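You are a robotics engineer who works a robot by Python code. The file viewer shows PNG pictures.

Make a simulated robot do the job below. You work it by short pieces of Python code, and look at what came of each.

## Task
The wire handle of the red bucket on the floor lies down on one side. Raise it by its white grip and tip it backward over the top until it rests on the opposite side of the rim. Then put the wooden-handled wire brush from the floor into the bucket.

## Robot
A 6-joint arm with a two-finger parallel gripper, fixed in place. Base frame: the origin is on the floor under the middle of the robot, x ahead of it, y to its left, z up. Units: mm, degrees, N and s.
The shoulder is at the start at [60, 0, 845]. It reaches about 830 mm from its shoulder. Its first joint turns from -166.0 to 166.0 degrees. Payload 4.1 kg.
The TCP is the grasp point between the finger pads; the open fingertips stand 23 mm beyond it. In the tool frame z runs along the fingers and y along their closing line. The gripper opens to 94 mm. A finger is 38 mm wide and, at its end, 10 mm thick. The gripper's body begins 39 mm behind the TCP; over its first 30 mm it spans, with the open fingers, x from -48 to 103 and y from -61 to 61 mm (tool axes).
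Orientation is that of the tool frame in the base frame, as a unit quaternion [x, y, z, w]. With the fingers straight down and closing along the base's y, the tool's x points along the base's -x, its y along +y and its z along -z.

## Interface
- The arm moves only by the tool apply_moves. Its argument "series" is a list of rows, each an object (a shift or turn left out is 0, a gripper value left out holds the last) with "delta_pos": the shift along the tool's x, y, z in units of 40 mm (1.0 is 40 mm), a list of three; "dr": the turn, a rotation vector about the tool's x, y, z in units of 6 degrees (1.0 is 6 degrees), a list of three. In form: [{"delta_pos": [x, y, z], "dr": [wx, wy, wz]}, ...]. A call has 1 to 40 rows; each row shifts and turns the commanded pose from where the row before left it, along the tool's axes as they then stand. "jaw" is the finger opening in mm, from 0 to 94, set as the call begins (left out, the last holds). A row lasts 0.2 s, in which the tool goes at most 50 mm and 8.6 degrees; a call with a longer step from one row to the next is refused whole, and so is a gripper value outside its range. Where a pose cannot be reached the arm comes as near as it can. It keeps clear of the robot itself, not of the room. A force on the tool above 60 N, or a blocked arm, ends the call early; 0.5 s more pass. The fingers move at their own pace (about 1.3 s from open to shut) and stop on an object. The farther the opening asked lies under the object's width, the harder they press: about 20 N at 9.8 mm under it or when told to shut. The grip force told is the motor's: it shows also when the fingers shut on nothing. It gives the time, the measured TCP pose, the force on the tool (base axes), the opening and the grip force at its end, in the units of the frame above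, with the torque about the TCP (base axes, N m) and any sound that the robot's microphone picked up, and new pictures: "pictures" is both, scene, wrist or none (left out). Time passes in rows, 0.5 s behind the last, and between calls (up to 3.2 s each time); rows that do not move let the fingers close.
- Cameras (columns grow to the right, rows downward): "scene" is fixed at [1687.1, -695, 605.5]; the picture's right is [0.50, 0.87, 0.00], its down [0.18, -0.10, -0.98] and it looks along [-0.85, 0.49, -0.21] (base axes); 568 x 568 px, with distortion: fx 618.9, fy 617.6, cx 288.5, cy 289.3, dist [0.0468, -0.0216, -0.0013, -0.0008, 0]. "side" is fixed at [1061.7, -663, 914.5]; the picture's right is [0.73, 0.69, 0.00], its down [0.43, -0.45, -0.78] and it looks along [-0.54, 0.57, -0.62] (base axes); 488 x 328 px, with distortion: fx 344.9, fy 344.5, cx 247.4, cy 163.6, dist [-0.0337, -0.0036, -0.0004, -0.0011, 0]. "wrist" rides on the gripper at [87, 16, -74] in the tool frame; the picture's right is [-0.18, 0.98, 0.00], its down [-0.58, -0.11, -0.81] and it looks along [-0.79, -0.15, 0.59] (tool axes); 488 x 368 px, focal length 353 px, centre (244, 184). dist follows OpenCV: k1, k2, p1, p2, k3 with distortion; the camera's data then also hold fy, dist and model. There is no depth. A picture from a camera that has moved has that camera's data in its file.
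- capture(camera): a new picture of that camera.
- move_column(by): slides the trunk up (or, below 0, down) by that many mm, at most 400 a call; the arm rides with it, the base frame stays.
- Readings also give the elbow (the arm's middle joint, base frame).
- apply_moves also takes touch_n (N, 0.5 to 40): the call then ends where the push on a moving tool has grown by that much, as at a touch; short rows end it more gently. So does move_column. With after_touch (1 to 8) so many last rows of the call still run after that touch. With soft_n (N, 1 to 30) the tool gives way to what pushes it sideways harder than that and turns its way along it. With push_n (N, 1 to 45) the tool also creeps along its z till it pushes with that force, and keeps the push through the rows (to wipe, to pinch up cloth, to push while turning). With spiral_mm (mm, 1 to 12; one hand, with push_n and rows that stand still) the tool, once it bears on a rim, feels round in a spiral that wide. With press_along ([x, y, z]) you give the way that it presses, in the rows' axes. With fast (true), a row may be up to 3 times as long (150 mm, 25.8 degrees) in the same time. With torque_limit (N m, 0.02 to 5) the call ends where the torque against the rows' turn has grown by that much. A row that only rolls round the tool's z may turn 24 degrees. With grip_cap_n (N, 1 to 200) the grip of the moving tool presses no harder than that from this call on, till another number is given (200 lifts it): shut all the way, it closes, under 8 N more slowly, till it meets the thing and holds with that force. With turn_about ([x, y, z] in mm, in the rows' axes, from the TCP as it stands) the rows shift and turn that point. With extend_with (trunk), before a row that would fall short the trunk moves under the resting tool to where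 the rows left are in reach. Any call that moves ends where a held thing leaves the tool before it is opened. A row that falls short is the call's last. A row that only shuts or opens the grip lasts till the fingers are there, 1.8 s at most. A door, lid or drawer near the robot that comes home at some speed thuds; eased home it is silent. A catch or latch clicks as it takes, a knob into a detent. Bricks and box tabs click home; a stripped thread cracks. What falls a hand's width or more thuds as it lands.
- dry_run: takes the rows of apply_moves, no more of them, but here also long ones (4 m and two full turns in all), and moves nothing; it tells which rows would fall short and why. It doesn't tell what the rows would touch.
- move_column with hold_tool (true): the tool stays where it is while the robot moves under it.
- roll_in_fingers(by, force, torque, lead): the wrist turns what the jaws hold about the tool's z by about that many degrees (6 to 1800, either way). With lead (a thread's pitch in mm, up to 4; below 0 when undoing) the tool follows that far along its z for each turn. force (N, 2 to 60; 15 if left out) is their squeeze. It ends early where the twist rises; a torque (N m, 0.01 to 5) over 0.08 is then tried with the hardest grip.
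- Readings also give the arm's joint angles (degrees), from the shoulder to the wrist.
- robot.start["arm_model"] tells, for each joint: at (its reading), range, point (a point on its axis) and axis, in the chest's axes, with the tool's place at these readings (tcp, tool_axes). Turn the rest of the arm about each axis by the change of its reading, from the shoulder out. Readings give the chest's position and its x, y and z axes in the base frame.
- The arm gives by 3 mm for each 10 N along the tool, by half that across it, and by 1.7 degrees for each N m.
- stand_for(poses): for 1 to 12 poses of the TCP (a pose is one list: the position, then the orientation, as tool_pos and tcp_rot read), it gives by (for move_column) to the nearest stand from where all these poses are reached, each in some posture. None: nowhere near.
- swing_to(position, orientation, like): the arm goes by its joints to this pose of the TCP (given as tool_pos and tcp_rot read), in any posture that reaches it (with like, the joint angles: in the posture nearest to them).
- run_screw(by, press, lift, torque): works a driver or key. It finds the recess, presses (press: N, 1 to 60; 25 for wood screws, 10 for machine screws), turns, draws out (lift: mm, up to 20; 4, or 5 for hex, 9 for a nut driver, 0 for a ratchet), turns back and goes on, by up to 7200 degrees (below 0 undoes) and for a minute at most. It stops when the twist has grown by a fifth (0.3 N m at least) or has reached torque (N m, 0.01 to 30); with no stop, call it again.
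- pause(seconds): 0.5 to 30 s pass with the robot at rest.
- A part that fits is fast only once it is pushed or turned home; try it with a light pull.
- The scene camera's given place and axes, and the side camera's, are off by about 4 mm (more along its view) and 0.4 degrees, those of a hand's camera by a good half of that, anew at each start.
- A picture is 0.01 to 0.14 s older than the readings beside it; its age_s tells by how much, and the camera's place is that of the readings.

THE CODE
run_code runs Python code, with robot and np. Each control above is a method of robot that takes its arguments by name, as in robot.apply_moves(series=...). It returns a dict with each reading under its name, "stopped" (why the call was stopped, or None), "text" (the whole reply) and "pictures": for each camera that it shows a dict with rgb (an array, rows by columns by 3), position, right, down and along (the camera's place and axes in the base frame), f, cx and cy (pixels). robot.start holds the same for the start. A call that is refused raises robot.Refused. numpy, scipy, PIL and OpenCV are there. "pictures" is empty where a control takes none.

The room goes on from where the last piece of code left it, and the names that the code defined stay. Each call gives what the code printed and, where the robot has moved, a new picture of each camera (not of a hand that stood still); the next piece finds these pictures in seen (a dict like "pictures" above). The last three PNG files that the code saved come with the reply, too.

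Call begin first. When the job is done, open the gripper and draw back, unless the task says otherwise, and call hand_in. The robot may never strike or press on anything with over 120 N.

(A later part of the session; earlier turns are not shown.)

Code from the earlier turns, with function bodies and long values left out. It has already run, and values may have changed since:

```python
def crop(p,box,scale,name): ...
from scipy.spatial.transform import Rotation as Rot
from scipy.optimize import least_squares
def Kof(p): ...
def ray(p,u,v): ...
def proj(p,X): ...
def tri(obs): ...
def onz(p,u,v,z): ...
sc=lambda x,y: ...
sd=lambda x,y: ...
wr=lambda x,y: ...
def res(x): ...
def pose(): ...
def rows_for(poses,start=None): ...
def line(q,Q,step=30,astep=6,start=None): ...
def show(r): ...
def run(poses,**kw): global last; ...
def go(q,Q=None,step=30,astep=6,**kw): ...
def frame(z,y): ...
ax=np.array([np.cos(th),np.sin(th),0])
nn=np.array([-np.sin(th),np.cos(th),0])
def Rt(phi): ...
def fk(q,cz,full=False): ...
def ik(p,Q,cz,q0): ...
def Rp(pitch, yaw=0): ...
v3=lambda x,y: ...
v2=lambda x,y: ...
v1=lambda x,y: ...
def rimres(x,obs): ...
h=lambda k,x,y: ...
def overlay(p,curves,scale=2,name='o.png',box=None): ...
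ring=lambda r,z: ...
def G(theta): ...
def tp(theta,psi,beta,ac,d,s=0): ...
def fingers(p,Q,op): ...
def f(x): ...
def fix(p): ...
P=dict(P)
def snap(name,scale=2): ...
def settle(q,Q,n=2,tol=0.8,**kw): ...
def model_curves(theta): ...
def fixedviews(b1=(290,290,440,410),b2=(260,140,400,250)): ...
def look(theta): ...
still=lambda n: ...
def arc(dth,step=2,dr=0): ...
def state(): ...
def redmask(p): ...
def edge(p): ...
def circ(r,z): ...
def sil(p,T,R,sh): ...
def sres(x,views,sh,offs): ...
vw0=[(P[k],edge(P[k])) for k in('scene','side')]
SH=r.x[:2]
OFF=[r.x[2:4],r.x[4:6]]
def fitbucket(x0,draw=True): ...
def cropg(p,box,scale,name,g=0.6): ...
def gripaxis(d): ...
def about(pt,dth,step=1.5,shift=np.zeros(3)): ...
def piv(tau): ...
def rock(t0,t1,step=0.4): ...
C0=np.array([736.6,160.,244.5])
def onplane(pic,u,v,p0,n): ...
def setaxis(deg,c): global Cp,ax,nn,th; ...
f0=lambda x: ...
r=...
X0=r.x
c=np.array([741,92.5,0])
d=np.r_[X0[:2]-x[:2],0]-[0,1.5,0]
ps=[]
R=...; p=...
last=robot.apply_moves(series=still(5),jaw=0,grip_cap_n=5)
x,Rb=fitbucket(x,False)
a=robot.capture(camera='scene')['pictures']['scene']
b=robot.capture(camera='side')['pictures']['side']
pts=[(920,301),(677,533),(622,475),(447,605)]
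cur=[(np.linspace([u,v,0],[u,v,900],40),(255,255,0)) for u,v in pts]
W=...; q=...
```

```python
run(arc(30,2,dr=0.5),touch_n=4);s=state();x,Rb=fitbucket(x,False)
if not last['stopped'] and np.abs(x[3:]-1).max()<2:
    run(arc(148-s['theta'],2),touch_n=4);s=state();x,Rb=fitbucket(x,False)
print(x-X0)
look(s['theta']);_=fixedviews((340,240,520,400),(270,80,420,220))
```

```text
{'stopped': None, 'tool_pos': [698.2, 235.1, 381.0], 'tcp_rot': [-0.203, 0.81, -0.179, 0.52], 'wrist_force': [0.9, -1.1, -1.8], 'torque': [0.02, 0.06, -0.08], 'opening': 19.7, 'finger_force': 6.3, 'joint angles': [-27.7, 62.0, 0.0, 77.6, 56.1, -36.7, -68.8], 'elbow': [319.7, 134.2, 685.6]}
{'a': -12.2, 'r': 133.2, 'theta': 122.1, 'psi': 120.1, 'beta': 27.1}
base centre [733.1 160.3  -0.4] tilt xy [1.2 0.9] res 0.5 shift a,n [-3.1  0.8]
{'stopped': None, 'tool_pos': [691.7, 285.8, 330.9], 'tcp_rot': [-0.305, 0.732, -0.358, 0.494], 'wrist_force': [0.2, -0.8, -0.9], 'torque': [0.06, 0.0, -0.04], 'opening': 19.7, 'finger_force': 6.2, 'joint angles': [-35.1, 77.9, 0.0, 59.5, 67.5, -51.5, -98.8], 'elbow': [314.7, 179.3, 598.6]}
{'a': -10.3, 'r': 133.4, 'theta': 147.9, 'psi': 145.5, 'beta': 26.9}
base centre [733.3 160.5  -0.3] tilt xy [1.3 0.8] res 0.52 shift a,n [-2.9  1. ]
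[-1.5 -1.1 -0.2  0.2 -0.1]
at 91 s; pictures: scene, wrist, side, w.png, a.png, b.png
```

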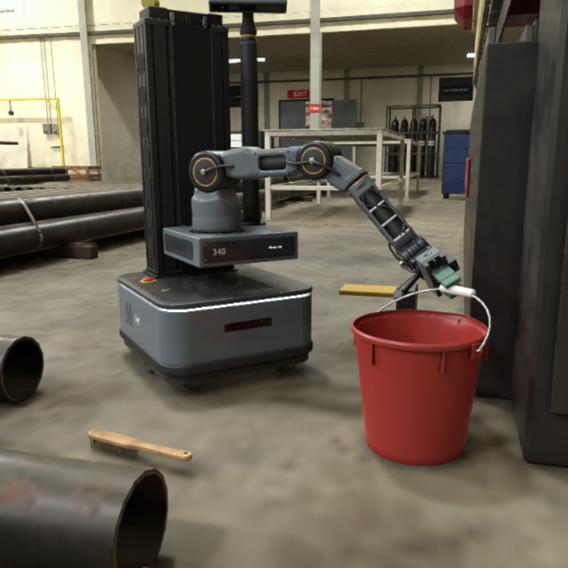

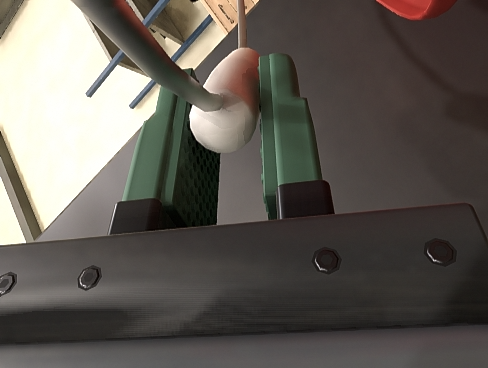

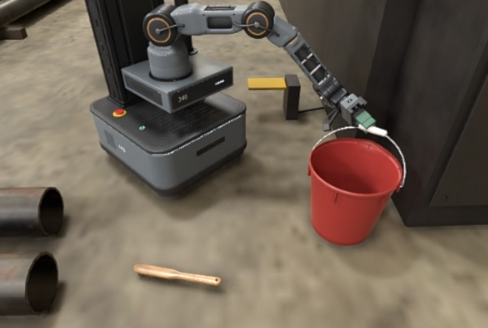

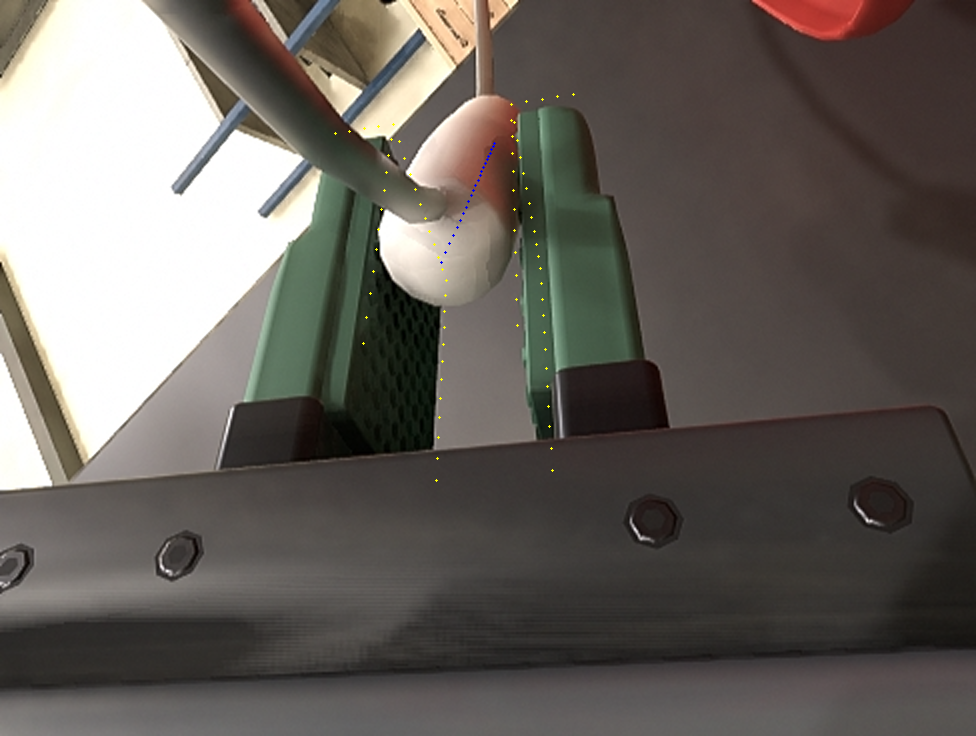

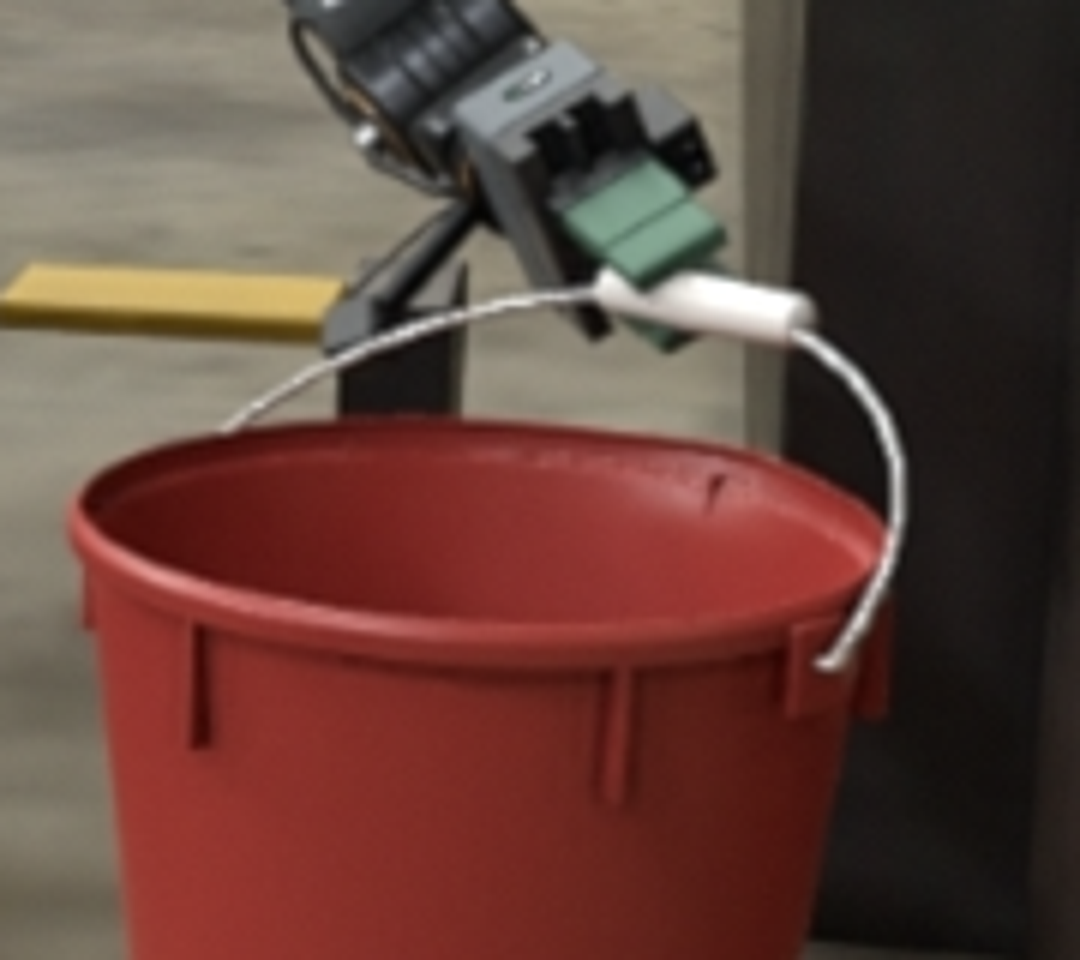

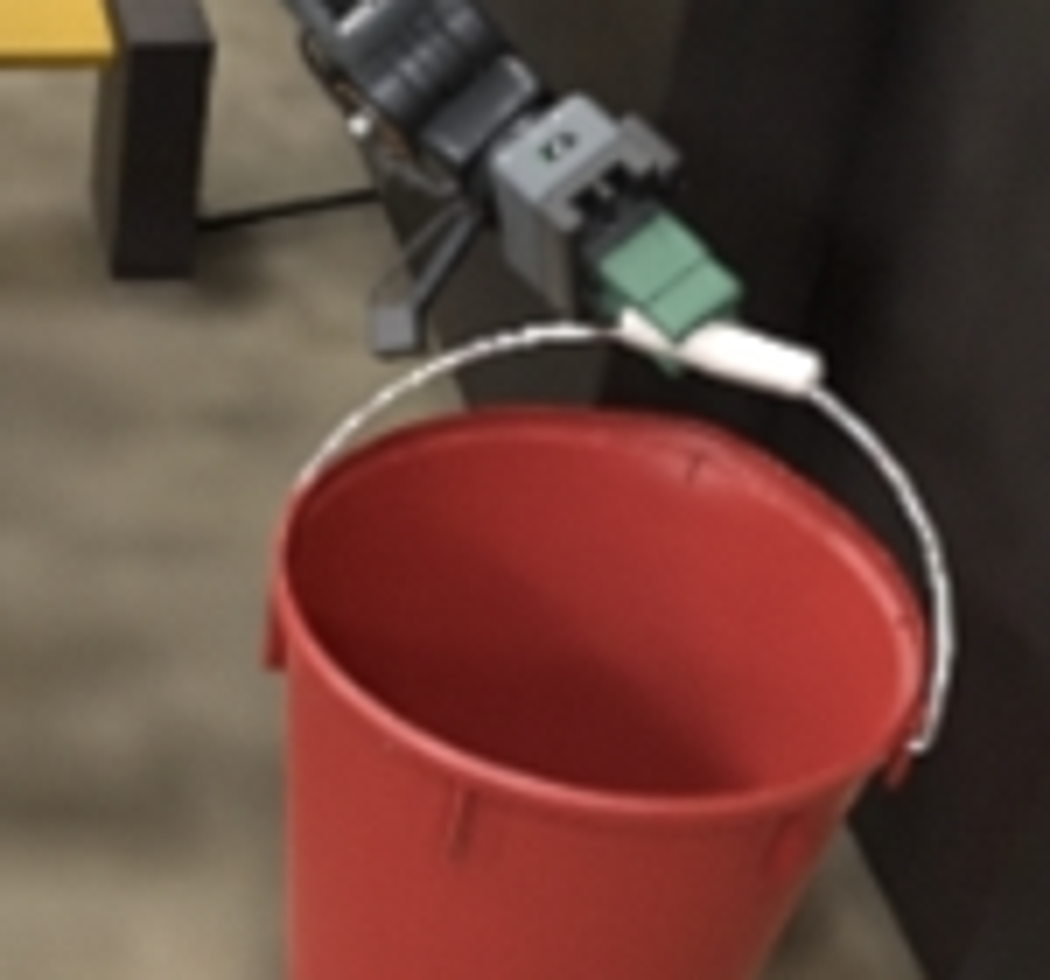

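```python
run(arc(11,1.5),touch_n=3);s=state();x,Rb=fitbucket(x,False);print(x-X0)
look(s['theta']);_=fixedviews((340,240,520,400),(270,80,420,220))
```

```text
{'stopped': None, 'tool_pos': [688.7, 300.1, 302.3], 'tcp_rot': [-0.344, 0.684, -0.431, 0.477], 'wrist_force': [0.2, 0.2, -0.2], 'torque': [-0.02, 0.02, -0.02], 'opening': 19.6, 'finger_force': 6.0, 'joint angles': [-37.0, 87.5, 0.0, 47.6, 68.9, -57.0, -110.8], 'elbow': [310.3, 188.2, 548.6]}
{'a': -10.7, 'r': 133.6, 'theta': 159.4, 'psi': 156.7, 'beta': 26.6}
base centre [733.8 160.3   0. ] tilt xy [1.2 0.7] res 0.53 shift a,n [-2.4  0.7]
[-1.  -1.3  0.2  0.1 -0.2]
at 93 s; pictures: scene, wrist, side, w.png, a.png, b.png
```

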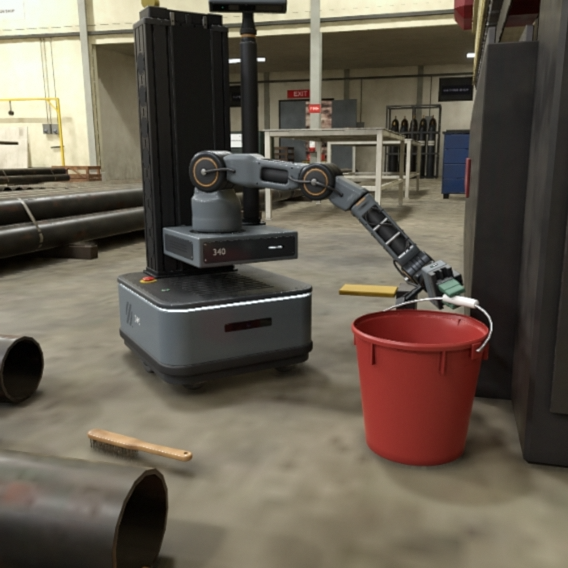

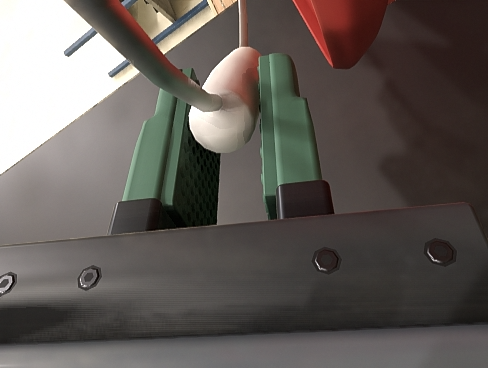

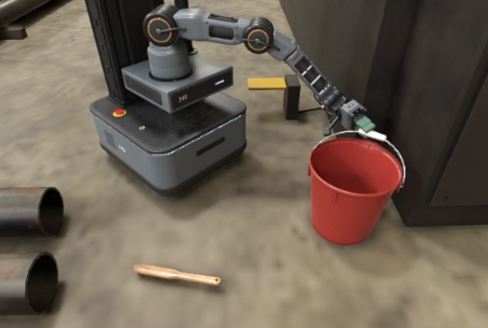

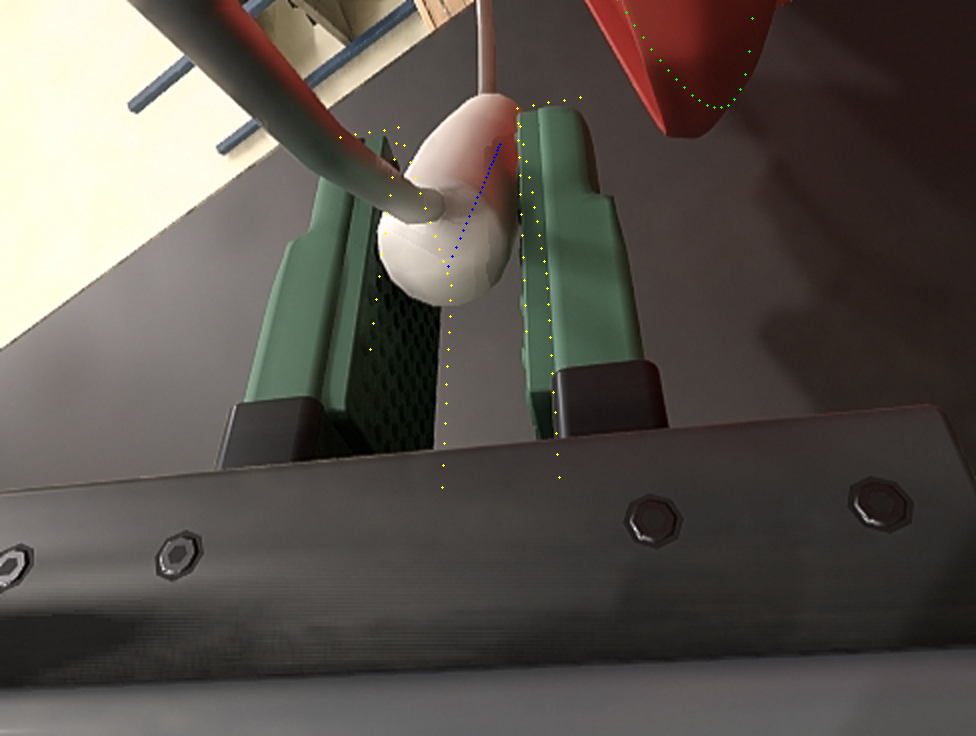

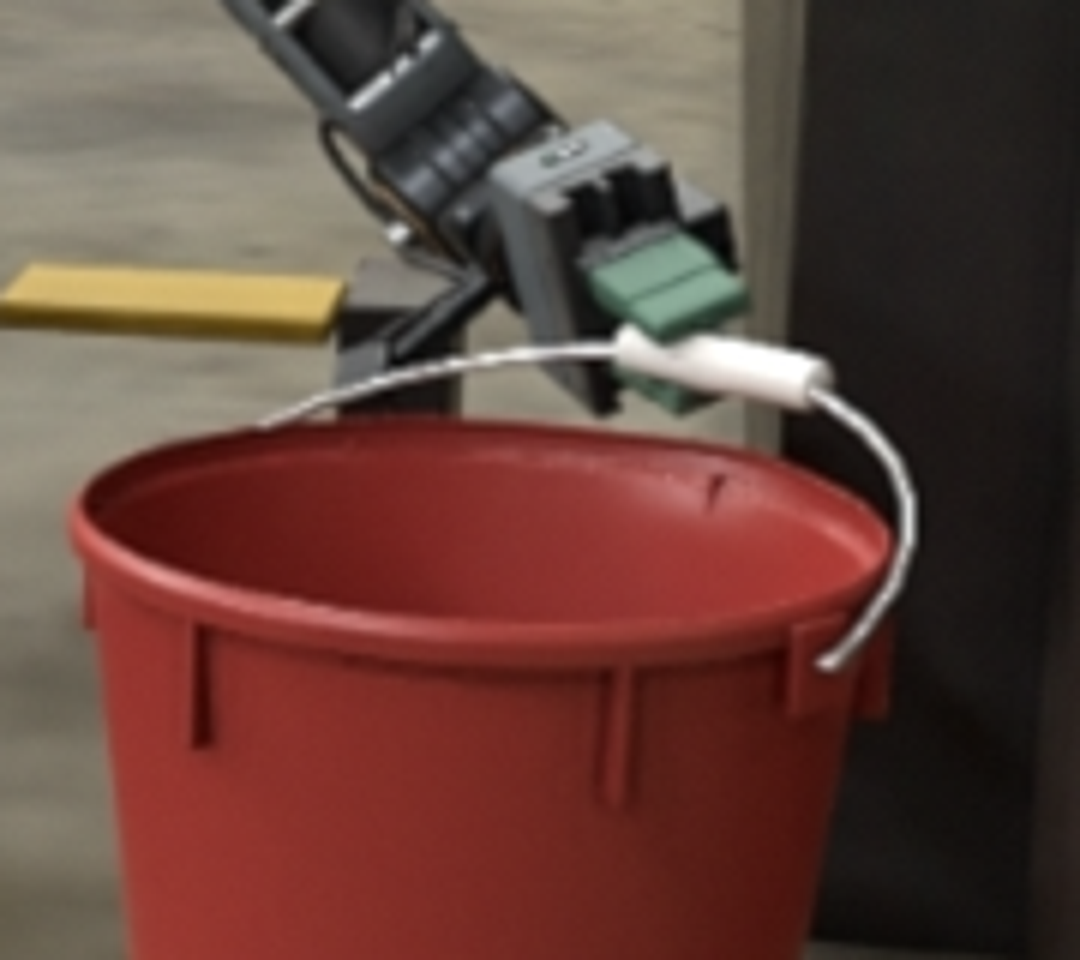

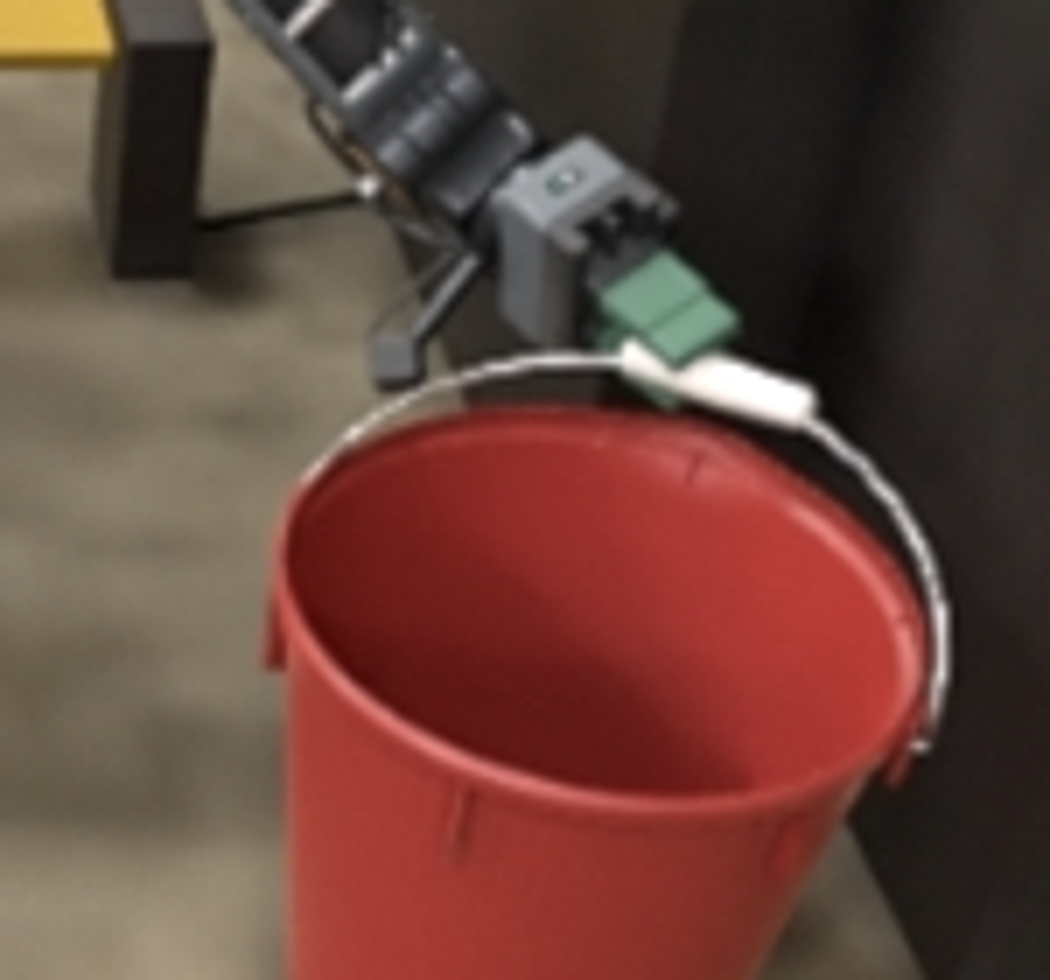

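```python
last=robot.apply_moves(series=still(4),jaw=26);show(last)
p,R=pose()
go(p+14*nn-4*ax+[0,0,0],R,step=1.5,touch_n=3);state()
w=snap('w1')
p,R=pose()
go(p+15*nn-6*ax-[0,0,3],R,step=1.2,touch_n=3);state();print(last['text'])
x,Rb=fitbucket(x,False);print(x-X0)
_=fixedviews((340,240,520,400),(270,80,420,220))
```

```text
{'stopped': None, 'tool_pos': [688.7, 300.4, 302.0], 'tcp_rot': [-0.347, 0.687, -0.43, 0.472], 'wrist_force': [0.2, 0.0, 0.2], 'torque': [0.02, 0.0, 0.0], 'opening': 27.7, 'finger_force': 0.5, 'joint angles': [-37.1, 87.4, 0.0, 47.6, 69.5, -56.6, -111.5], 'elbow': [310.3, 188.2, 547.5]}
   mean force: [0.04, 0.11, -0.51]
{'stopped': None, 'tool_pos': [683.3, 314.7, 303.2], 'tcp_rot': [-0.346, 0.687, -0.43, 0.472], 'wrist_force': [0.2, 0.3, 0.0], 'torque': [0.04, -0.05, 0.02], 'opening': 26.5, 'finger_force': 0.4, 'joint angles': [-38.4, 88.6, 0.0, 45.0, 71.6, -56.9, -113.5], 'elbow': [304.9, 195.7, 544.3]}
{'a': -13.9, 'r': 148.3, 'theta': 161.2, 'psi': 156.6, 'beta': 27.0}
{'stopped': None, 'tool_pos': [674.8, 326.2, 298.9], 'tcp_rot': [-0.347, 0.687, -0.431, 0.472], 'wrist_force': [-0.5, 0.7, -0.5], 'torque': [0.0, 0.0, 0.01], 'opening': 26.4, 'finger_force': 0.1, 'joint angles': [-39.9, 89.6, 0.0, 43.7, 73.0, -57.9, -114.2], 'elbow': [298.6, 202.8, 532.4]}
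{'a': -20.4, 'r': 159.1, 'theta': 164.1, 'psi': 156.8, 'beta': 27.0}
clock: 100.7
tool_pos: [674.8, 326.2, 298.9]
tcp_rot: [-0.347, 0.687, -0.431, 0.472]
wrist_force: [-0.5, 0.7, -0.5]
torque: [0.0, 0.0, 0.01]
opening: 26.4
finger_force: 0.1
joint angles: [-39.9, 89.6, 0.0, 43.7, 73.0, -57.9, -114.2]
elbow: [298.6, 202.8, 532.4]
joints allow a turn about the tool's z of: [280.0, -50.0]
trunk travel left (down, up): [0.0, 590.0]
chest position: [-0.3, 0.1, 570.0]
chest axes: [[1.0, 0.0, 0.0], [0.0, 1.0, -0.0002], [0.0, 0.0002, 1.0]]
base centre [733.5 159.7   0.2] tilt xy [1.  0.9] res 0.51 shift a,n [-2.8  0.2]
[-1.3 -1.9  0.4  0.  -0. ]
at 101 s; pictures: scene, wrist, side, w1.png, a.png, b.png
```

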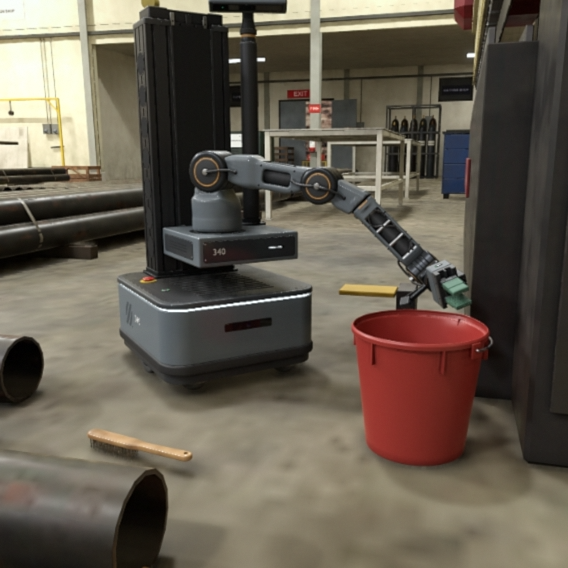

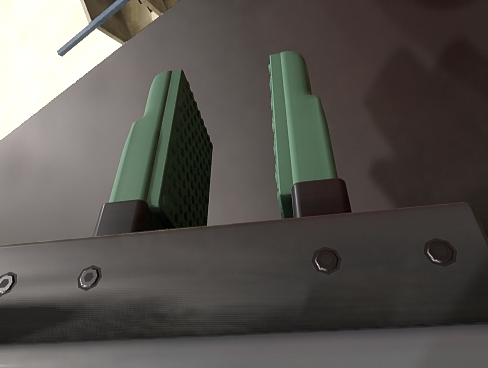

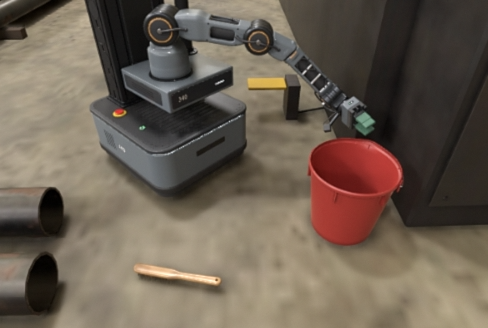

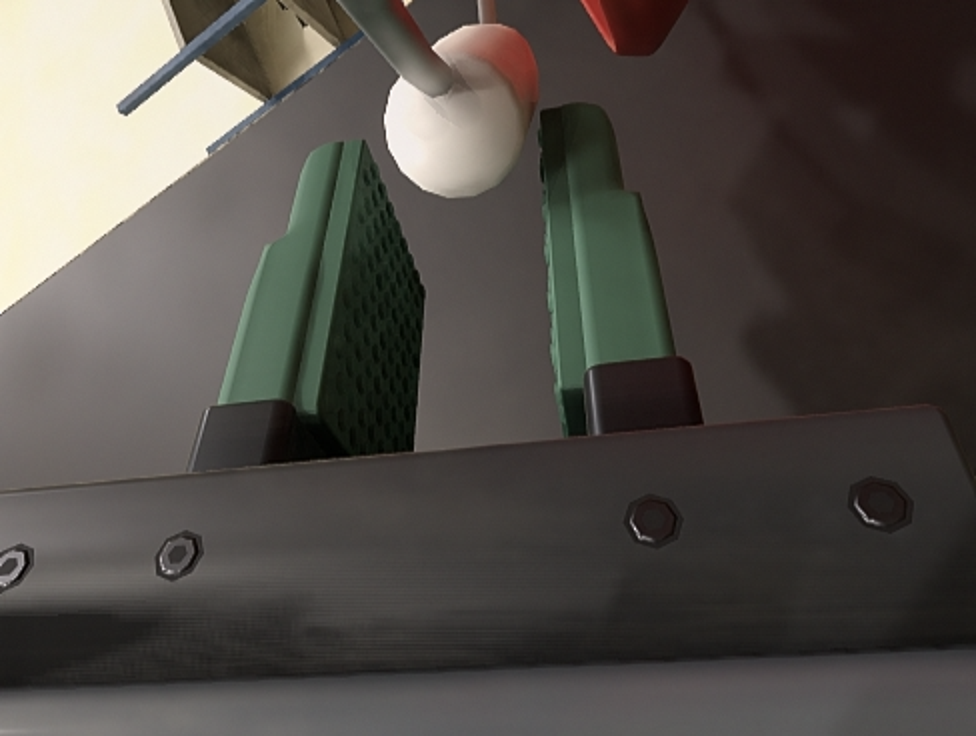

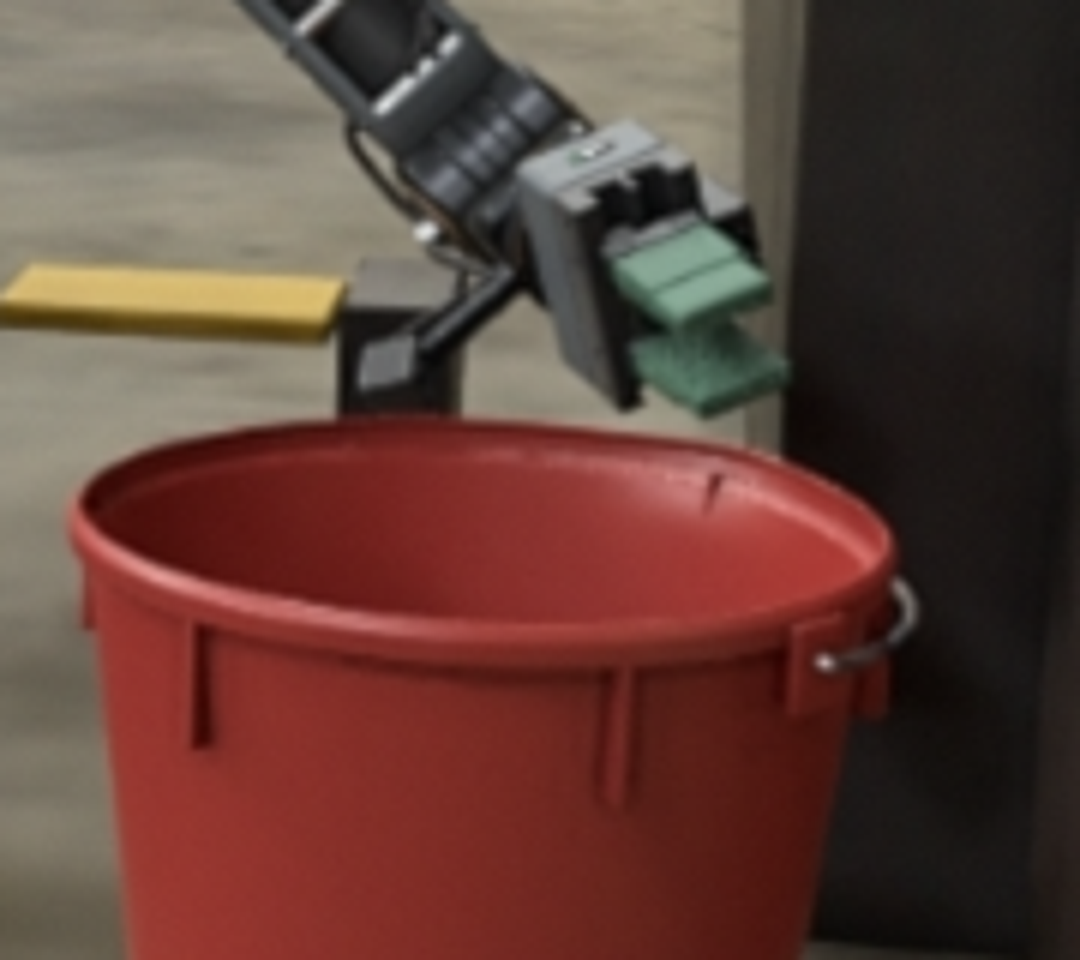

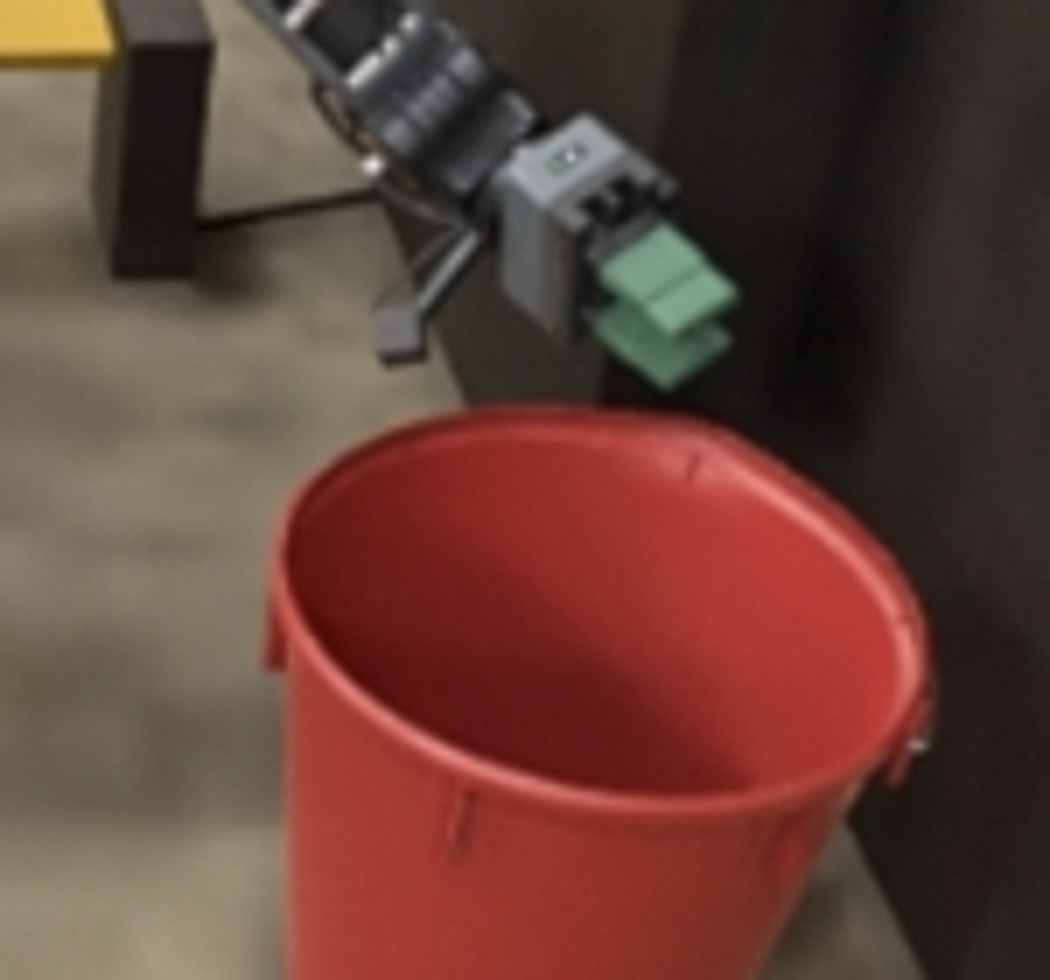

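```python
p,R=pose()
go(p+[-10,-15,90],R,step=15,touch_n=6)
go([600,200,480],Rp(62,20),step=20,astep=4)
Q=Rp(0,28);q,e=ik(np.array([520,245,470.]),Q,571,[-28,40,0,80,0,55,0]);print(q,e)
last=robot.swing_to(position=[520,245,470],orientation=list(map(float,Q.as_quat())),like=list(map(float,q)));show(last)
go([540,250,440],Rp(0,5),jaw=94)
w=snap('w')
```

```text
{'stopped': None, 'tool_pos': [662.5, 312.6, 388.9], 'tcp_rot': [-0.347, 0.687, -0.431, 0.472], 'wrist_force': [-0.4, -0.8, -0.4], 'torque': [-0.02, -0.04, -0.01], 'opening': 26.4, 'finger_force': 0.1, 'joint angles': [-39.5, 70.5, 0.0, 65.8, 70.8, -58.5, -110.8], 'elbow': [295.9, 193.3, 643.1]}
{'stopped': None, 'tool_pos': [601.7, 199.1, 480.6], 'tcp_rot': [-0.149, 0.842, 0.09, 0.51], 'wrist_force': [-0.8, 0.6, 0.0], 'torque': [-0.02, -0.01, 0.0], 'opening': 26.4, 'finger_force': 0.0, 'joint angles': [-20.4, 31.8, 0.0, 112.7, 0.9, -26.8, -0.6], 'elbow': [244.7, 65.7, 814.5]}
[-28.1  37.2   0.   85.4   0.   57.4   0.1] 3.270076277914711e-13
{'stopped': None, 'tool_pos': [519.4, 244.6, 469.2], 'tcp_rot': [-0.242, 0.97, 0.003, 0.0], 'wrist_force': [-0.7, -0.7, -0.2], 'torque': [-0.03, -0.01, 0.0], 'opening': 26.4, 'finger_force': 0.0, 'joint angles': [-27.9, 37.2, 0.0, 85.3, 0.3, 57.4, -0.4], 'elbow': [251.5, 99.9, 797.3]}
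{'stopped': None, 'tool_pos': [540.4, 250.4, 440.2], 'tcp_rot': [-0.044, 0.999, -0.004, -0.002], 'wrist_force': [-0.6, -0.9, 0.5], 'torque': [-0.05, 0.0, 0.0], 'opening': 93.8, 'finger_force': 0.0, 'joint angles': [-27.7, 43.4, 0.0, 79.8, -0.4, 57.1, 22.9], 'elbow': [270.1, 112.6, 773.1]}
at 113 s; pictures: scene, wrist, side, w.png
```

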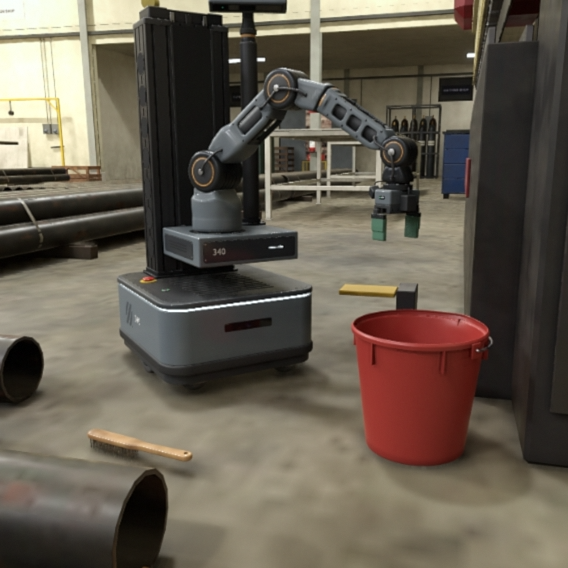

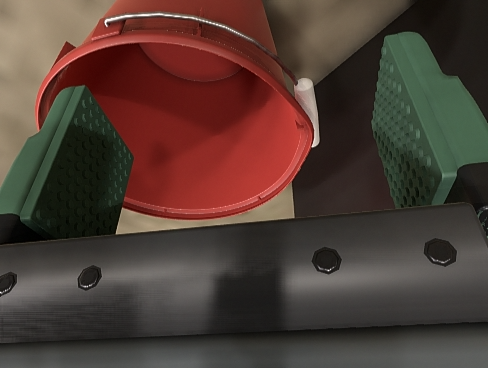

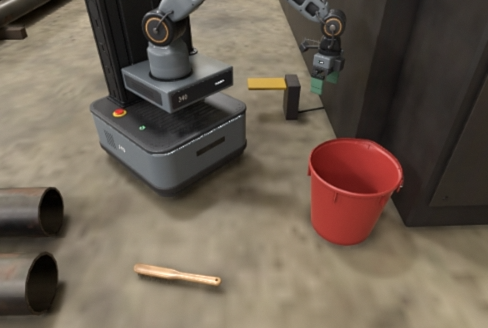

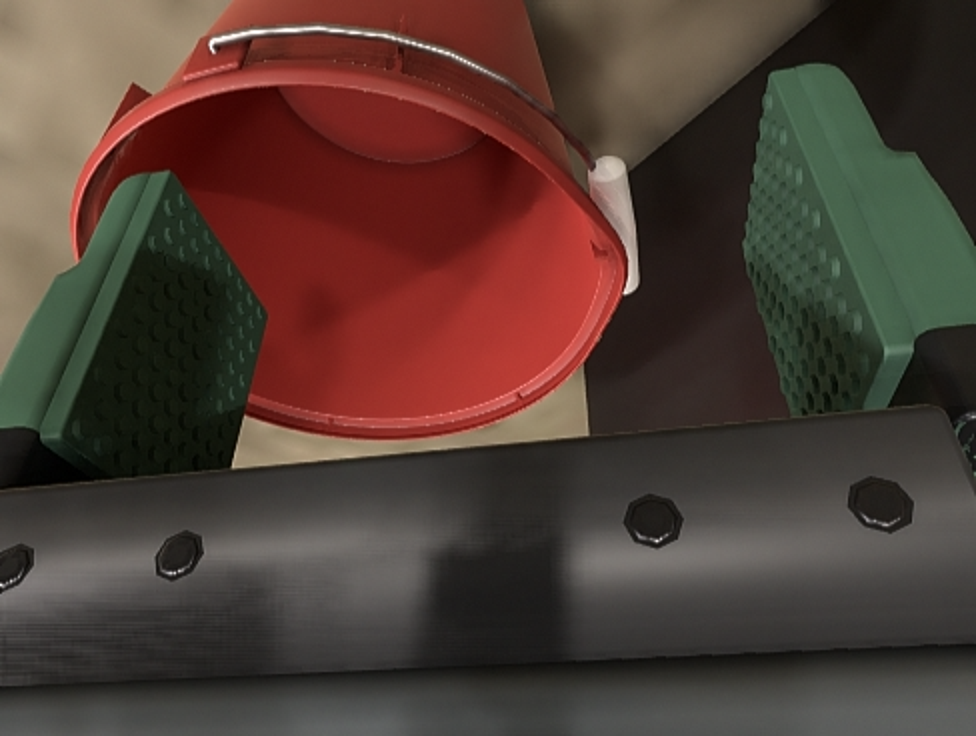

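```python
print('near pipe',onz(P['scene'],150,470,160),onz(P['scene'],150,470,200),onz(P['scene'],0,450,160),'2nd',onz(P['side'],48,253,160))
go([500,0,450],Rp(0,0))
go([430,-270,330],Rp(-10,-45));snap('b1')
go([400,-330,200],Rp(-10,-52));snap('b2')
go([470,-270,200],Rp(-8,-62));snap('b3')
```

```text
near pipe [ 868.8 -458.3  160. ] [ 942.3 -479.6  200. ] [ 690.3 -638.   160. ] 2nd [ 286.8 -618.3  160. ]
{'stopped': None, 'tool_pos': [498.7, -0.6, 450.0], 'tcp_rot': [-0.002, 1.0, 0.003, 0.004], 'wrist_force': [-0.3, -1.0, 0.9], 'torque': [0.0, -0.01, -0.02], 'opening': 93.8, 'finger_force': 0.1, 'joint angles': [0.3, 25.9, 0.0, 107.8, 0.5, 45.9, -0.9], 'elbow': [227.5, -0.2, 839.0]}
{'stopped': None, 'tool_pos': [430.0, -267.5, 331.1], 'tcp_rot': [0.384, 0.919, 0.033, -0.081], 'wrist_force': [-0.1, -0.1, 0.2], 'torque': [0.0, -0.01, 0.01], 'opening': 93.8, 'finger_force': 0.0, 'joint angles': [36.5, 47.8, 0.0, 95.2, 2.0, 46.9, 7.3], 'elbow': [267.4, -152.8, 752.0]}
{'stopped': None, 'tool_pos': [401.5, -334.7, 198.8], 'tcp_rot': [0.437, 0.895, 0.037, -0.08], 'wrist_force': [0.5, 0.8, 0.3], 'torque': [-0.01, 0.0, 0.0], 'opening': 93.8, 'finger_force': 0.0, 'joint angles': [44.9, 69.7, 0.0, 79.6, 1.6, 40.7, 5.9], 'elbow': [277.5, -217.4, 642.4]}
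{'stopped': None, 'tool_pos': [471.4, -269.0, 202.2], 'tcp_rot': [0.514, 0.855, 0.036, -0.058], 'wrist_force': [-0.2, -0.1, -0.7], 'torque': [0.0, 0.01, -0.02], 'opening': 93.8, 'finger_force': 0.1, 'joint angles': [34.5, 69.7, 0.0, 78.9, 5.9, 38.5, 22.6], 'elbow': [309.9, -173.7, 644.6]}
at 121 s; pictures: scene, wrist, side, b1.png, b2.png, b3.png
```

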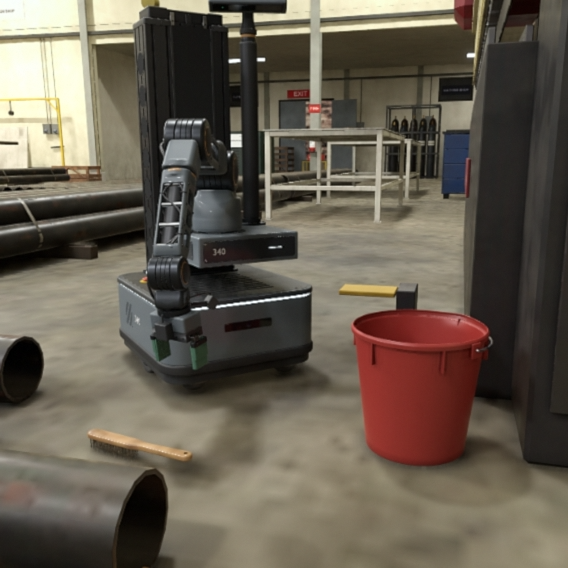

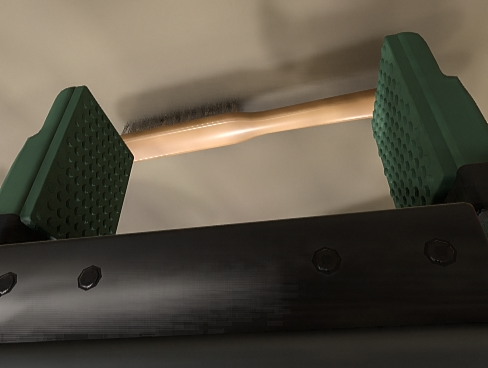

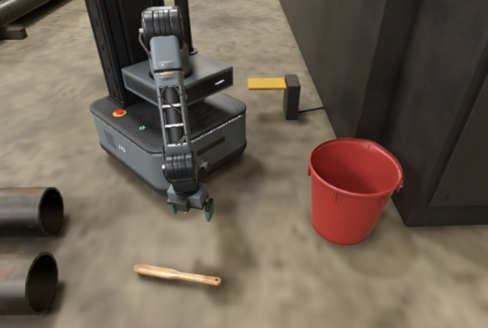

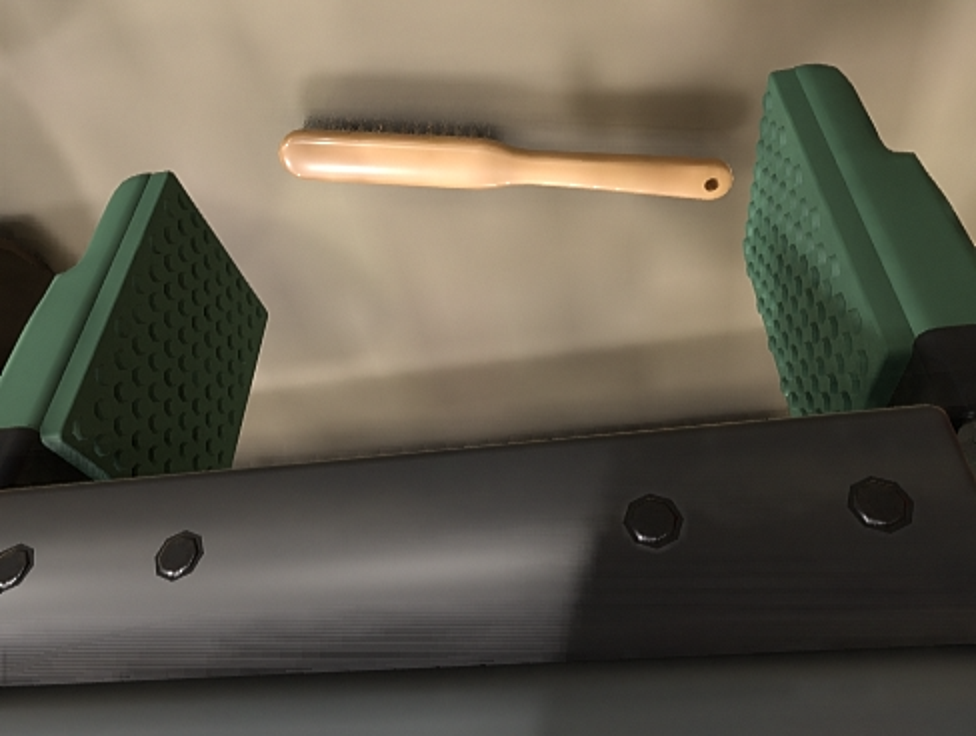

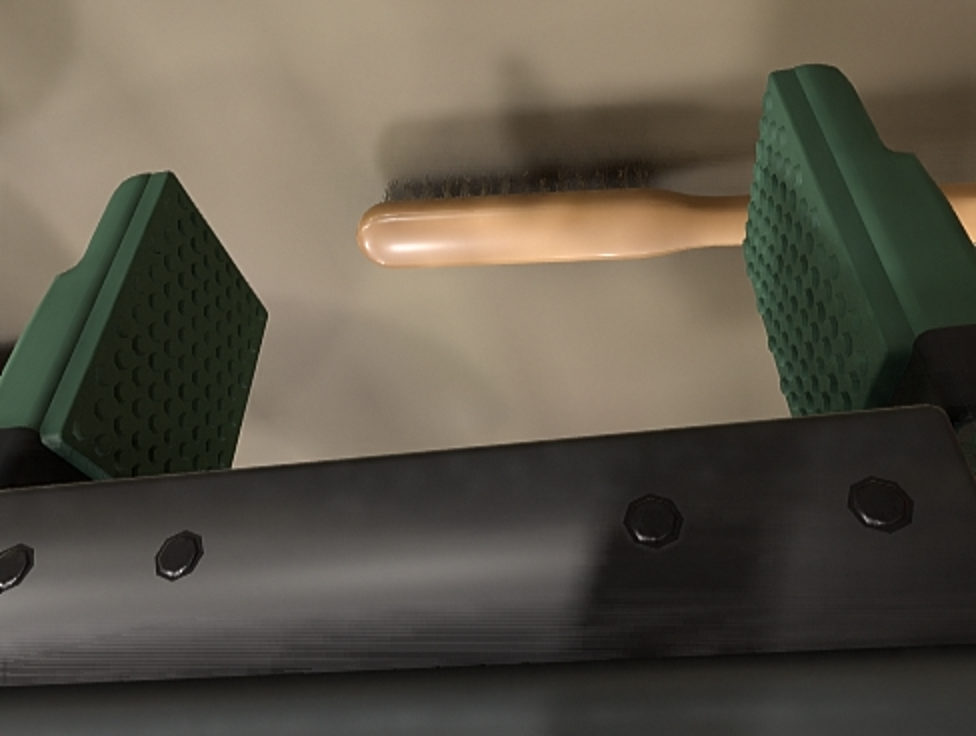

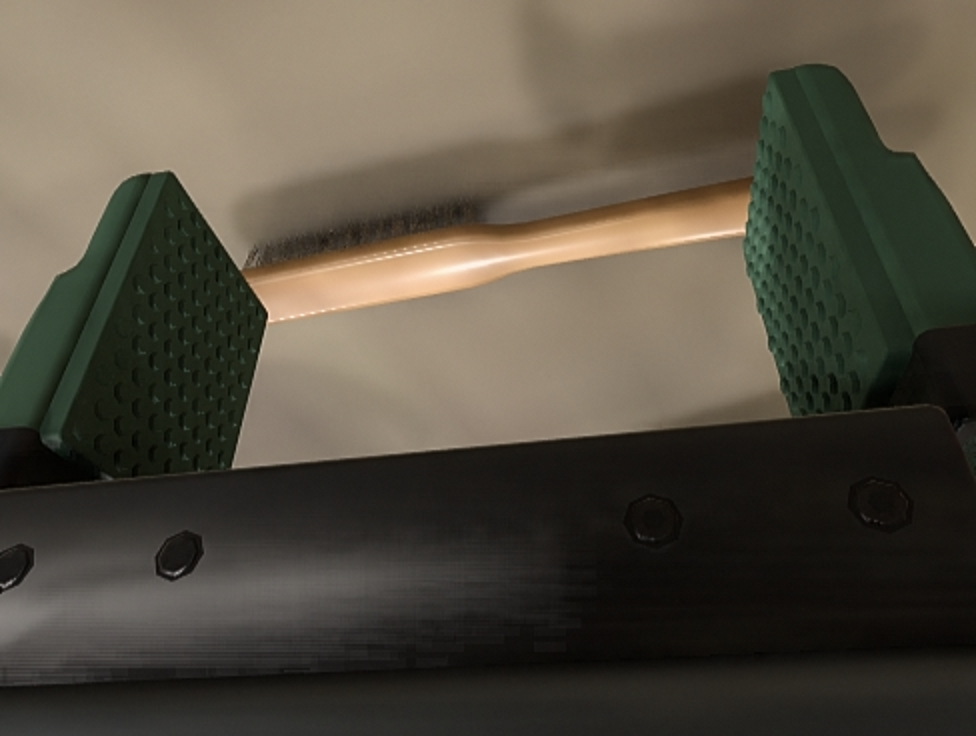

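```python
hole,e=tri([h('b1',711,185),(P['scene'],70+811/7-.5,410+300/7-.5),(P['side'],120+772/8-.5,245+278/8-.5)]);print('hole',hole,e)
hd,e=tri([h('b1',279,153),h('b2',358,235),(P['scene'],70+125/7-.5,410+170/7-.5),(P['side'],120+110/8-.5,245+187/8-.5)]);print('head tip',hd,e)
for z in (26,30,34):
    A=onz(*h('b1',279,153),z);B=onz(*h('b1',734,179),z);print(z,A,onz(*h('b2',358,235),z),B,np.linalg.norm(B-A),np.degrees(np.arctan2(*(B-A)[1::-1])))
print('block width',np.linalg.norm(onz(*h('b2',500,195),30)-onz(*h('b2',503,264),30)),'handle',np.linalg.norm(onz(*h('b1',650,156),30)-onz(*h('b1',648,195),30)))
print('block mid',onz(*h('b2',502,229),30),onz(*h('b3',380,275),30),onz(*h('b1',400,160),30))
```

```text
hole [ 609.9 -312.5   38.8] [1.1 1.5 1.9]
head tip [ 391.6 -452.6   22.8] [1.1 1.5 1.6 1.8]
26 [ 390.9 -451.6   26. ] [ 392.8 -449.9   26. ] [ 626.7 -305.2   26. ] 277.554122969995 31.830193212736887
30 [ 390.9 -449.1   30. ] [ 392.5 -447.1   30. ] [ 624.4 -304.2   30. ] 274.7460301366288 31.830193212736894
34 [ 391.  -446.6   34. ] [ 392.2 -444.3   34. ] [ 622.  -303.2   34. ] 271.9379373032629 31.830193212736877
block width 34.2923477742985 handle 25.98218201883525
block mid [ 445.6 -414.4   30. ] [ 461.3 -407.4   30. ] [ 452.9 -410.7   30. ]
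at 121 s; pictures: none, as the robot has not moved
```

```python
BC=np.array([735.3,158.5,0])
def boxpts(x0,x1,y0,y1,z0,z1,n=4):
    g=np.stack(np.meshgrid(np.linspace(x0,x1,n),np.linspace(y0,y1,n),np.linspace(z0,z1,n)),-1).reshape(-1,3);return g
def handpts(op):
    pts=[boxpts(-19,19,op/2,op/2+12,-10,23,3),boxpts(-19,19,-op/2-12,-op/2,-10,23,3),boxpts(-19,19,-op/2-17,op/2+17,-39,-10,3),
         boxpts(-26,26,-61,61,-105,-39,6),boxpts(-48,-24,-25,25,-90,-42,4),boxpts(68,104,-2,34,-92,-56,3),boxpts(24,80,0,30,-115,-85,3)]
    a=np.linspace(0,2*np.pi,12,endpoint=False)
    for z,r in [(-115,40),(-130,40),(-145,45),(-160,55),(-177,58),(-195,55)]: pts.append(np.stack([r*np.cos(a),r*np.sin(a),z+0*a],1))
    return np.concatenate(pts)
def wall_d(X):  # distance to the bucket's wall (as a thick line in r,z)
    r=np.hypot(X[...,0]-BC[0],X[...,1]-BC[1]);z=X[...,2]
    a=np.array([104.,0]);b=np.array([131.,260]);t=np.clip(((r-a[0])*(b-a)[0]+z*(b-a)[1])/((b-a)@(b-a)),0,1)
    d=np.hypot(r-(a[0]+t*(b-a)[0]),z-t*260)-2
    d2=np.hypot(r-136,z-258)-6
    return np.minimum(d,d2)
LB=272
def place(v,s,gam,sg):
    ex,ey,inc,az,roll=v;g=np.radians(gam)
    b=np.array([np.cos(np.radians(inc))*np.cos(np.radians(az)),np.cos(np.radians(inc))*np.sin(np.radians(az)),-np.sin(np.radians(inc))])
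    e1=np.array([1.,0.23,0]);e1-=b*(e1@b);e1/=np.linalg.norm(e1);n=Rot.from_rotvec(b*np.radians(roll)).apply(e1)
    z=np.cos(g)*n+np.sin(g)*b;xx=sg*(-np.cos(g)*b+np.sin(g)*n);Q=frame(z,np.cross(z,xx))
    E=BC+[ex,ey,12];p=E-b*(LB-s)-8*n
    return p,Q,E,b,n
HP=handpts(48)
def evalp(v,s,gam,sg):
    p,Q,E,b,n=place(v,s,gam,sg);M=Q.as_matrix();X=HP@M.T+p
    cl=wall_d(X).min();wd=np.linalg.norm(p-177*M[:,2]-[60,0,571])
    T=E-b*LB;Bp=np.array([T,T+b*15+28*n,T+b*130+28*n,T+b*130]);cb=wall_d(Bp).min()-12
    if (np.hypot(*(Bp-BC)[:,:2].T)>104+27*Bp[:,2]/260).any(): cb=-20
    # incline at which the top end meets the wall, tipping straight over
    hdir=-b[:2]/np.linalg.norm(b[:2]);ii=np.radians(np.arange(v[2],20,-.25))
    rr=np.linalg.norm((E-BC)[:2]+np.outer(LB*np.cos(ii),hdir),axis=1)+10-(102+27*(12+LB*np.sin(ii))/260)
    k=np.argmax(rr>0) if (rr>0).any() else -1
    return cl,wd,cb,v[2]-np.degrees(ii[k]),np.degrees(ii[k])
from scipy.optimize import differential_evolution
import time
def cost(v,s,gam,sg):
    cl,wd,cb,fall,fin=evalp(v,s,gam,sg)
    return fall+2*max(0,12-cl)+1*max(0,wd-640)+2*max(0,3-cb)+2*max(0,np.hypot(v[0],v[1])-82)
res={}
for s_,gam,sg in [(35,22,1),(35,22,-1),(35,0,1),(55,22,1)]:
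    t0=time.time();r=differential_evolution(cost,[(-85,85),(-85,85),(35,89),(-180,180),(-100,100)],args=(s_,gam,sg),maxiter=50,popsize=14,seed=1,polish=False)
    p,Q,E,b,n=place(r.x,s_,gam,sg);res[s_,gam,sg]=r.x
    print(s_,gam,sg,r.x,round(r.fun,1),np.array(evalp(r.x,s_,gam,sg)),p,100*Q.as_matrix()[:,2],round(time.time()-t0))
```

```text
35 22 1 [ -3.7 -27.1  64.6 -99.6 -37.7] 6.7 [ 12.1 639.5   8.7   6.7  57.9] [743.5 226.2 229.1] [ 57.3  46.3 -67.7] 3
35 22 -1 [  5.9 -26.6  64.9 -90.8 -43.3] 6.8 [ 12.5 639.8   8.4   6.8  58.1] [738.  226.6 229.4] [ 52.9  52.8 -66.5] 2
35 0 1 [-48.7 -19.   73.9  62.4 -15.7] 26.1 [ -0.9 573.2   3.4   0.2  73.7] [649.2  77.8 237.9] [87.2 43.4 22.8] 3
55 22 1 [ -2.7   9.8  68.5 127.6  31.1] 6.5 [ 12.6 639.3   7.3   6.5  62. ] [773.7 107.2 216.3] [ 77.3 -11.4 -62.4] 2
at 121 s; pictures: none, as the robot has not moved
```

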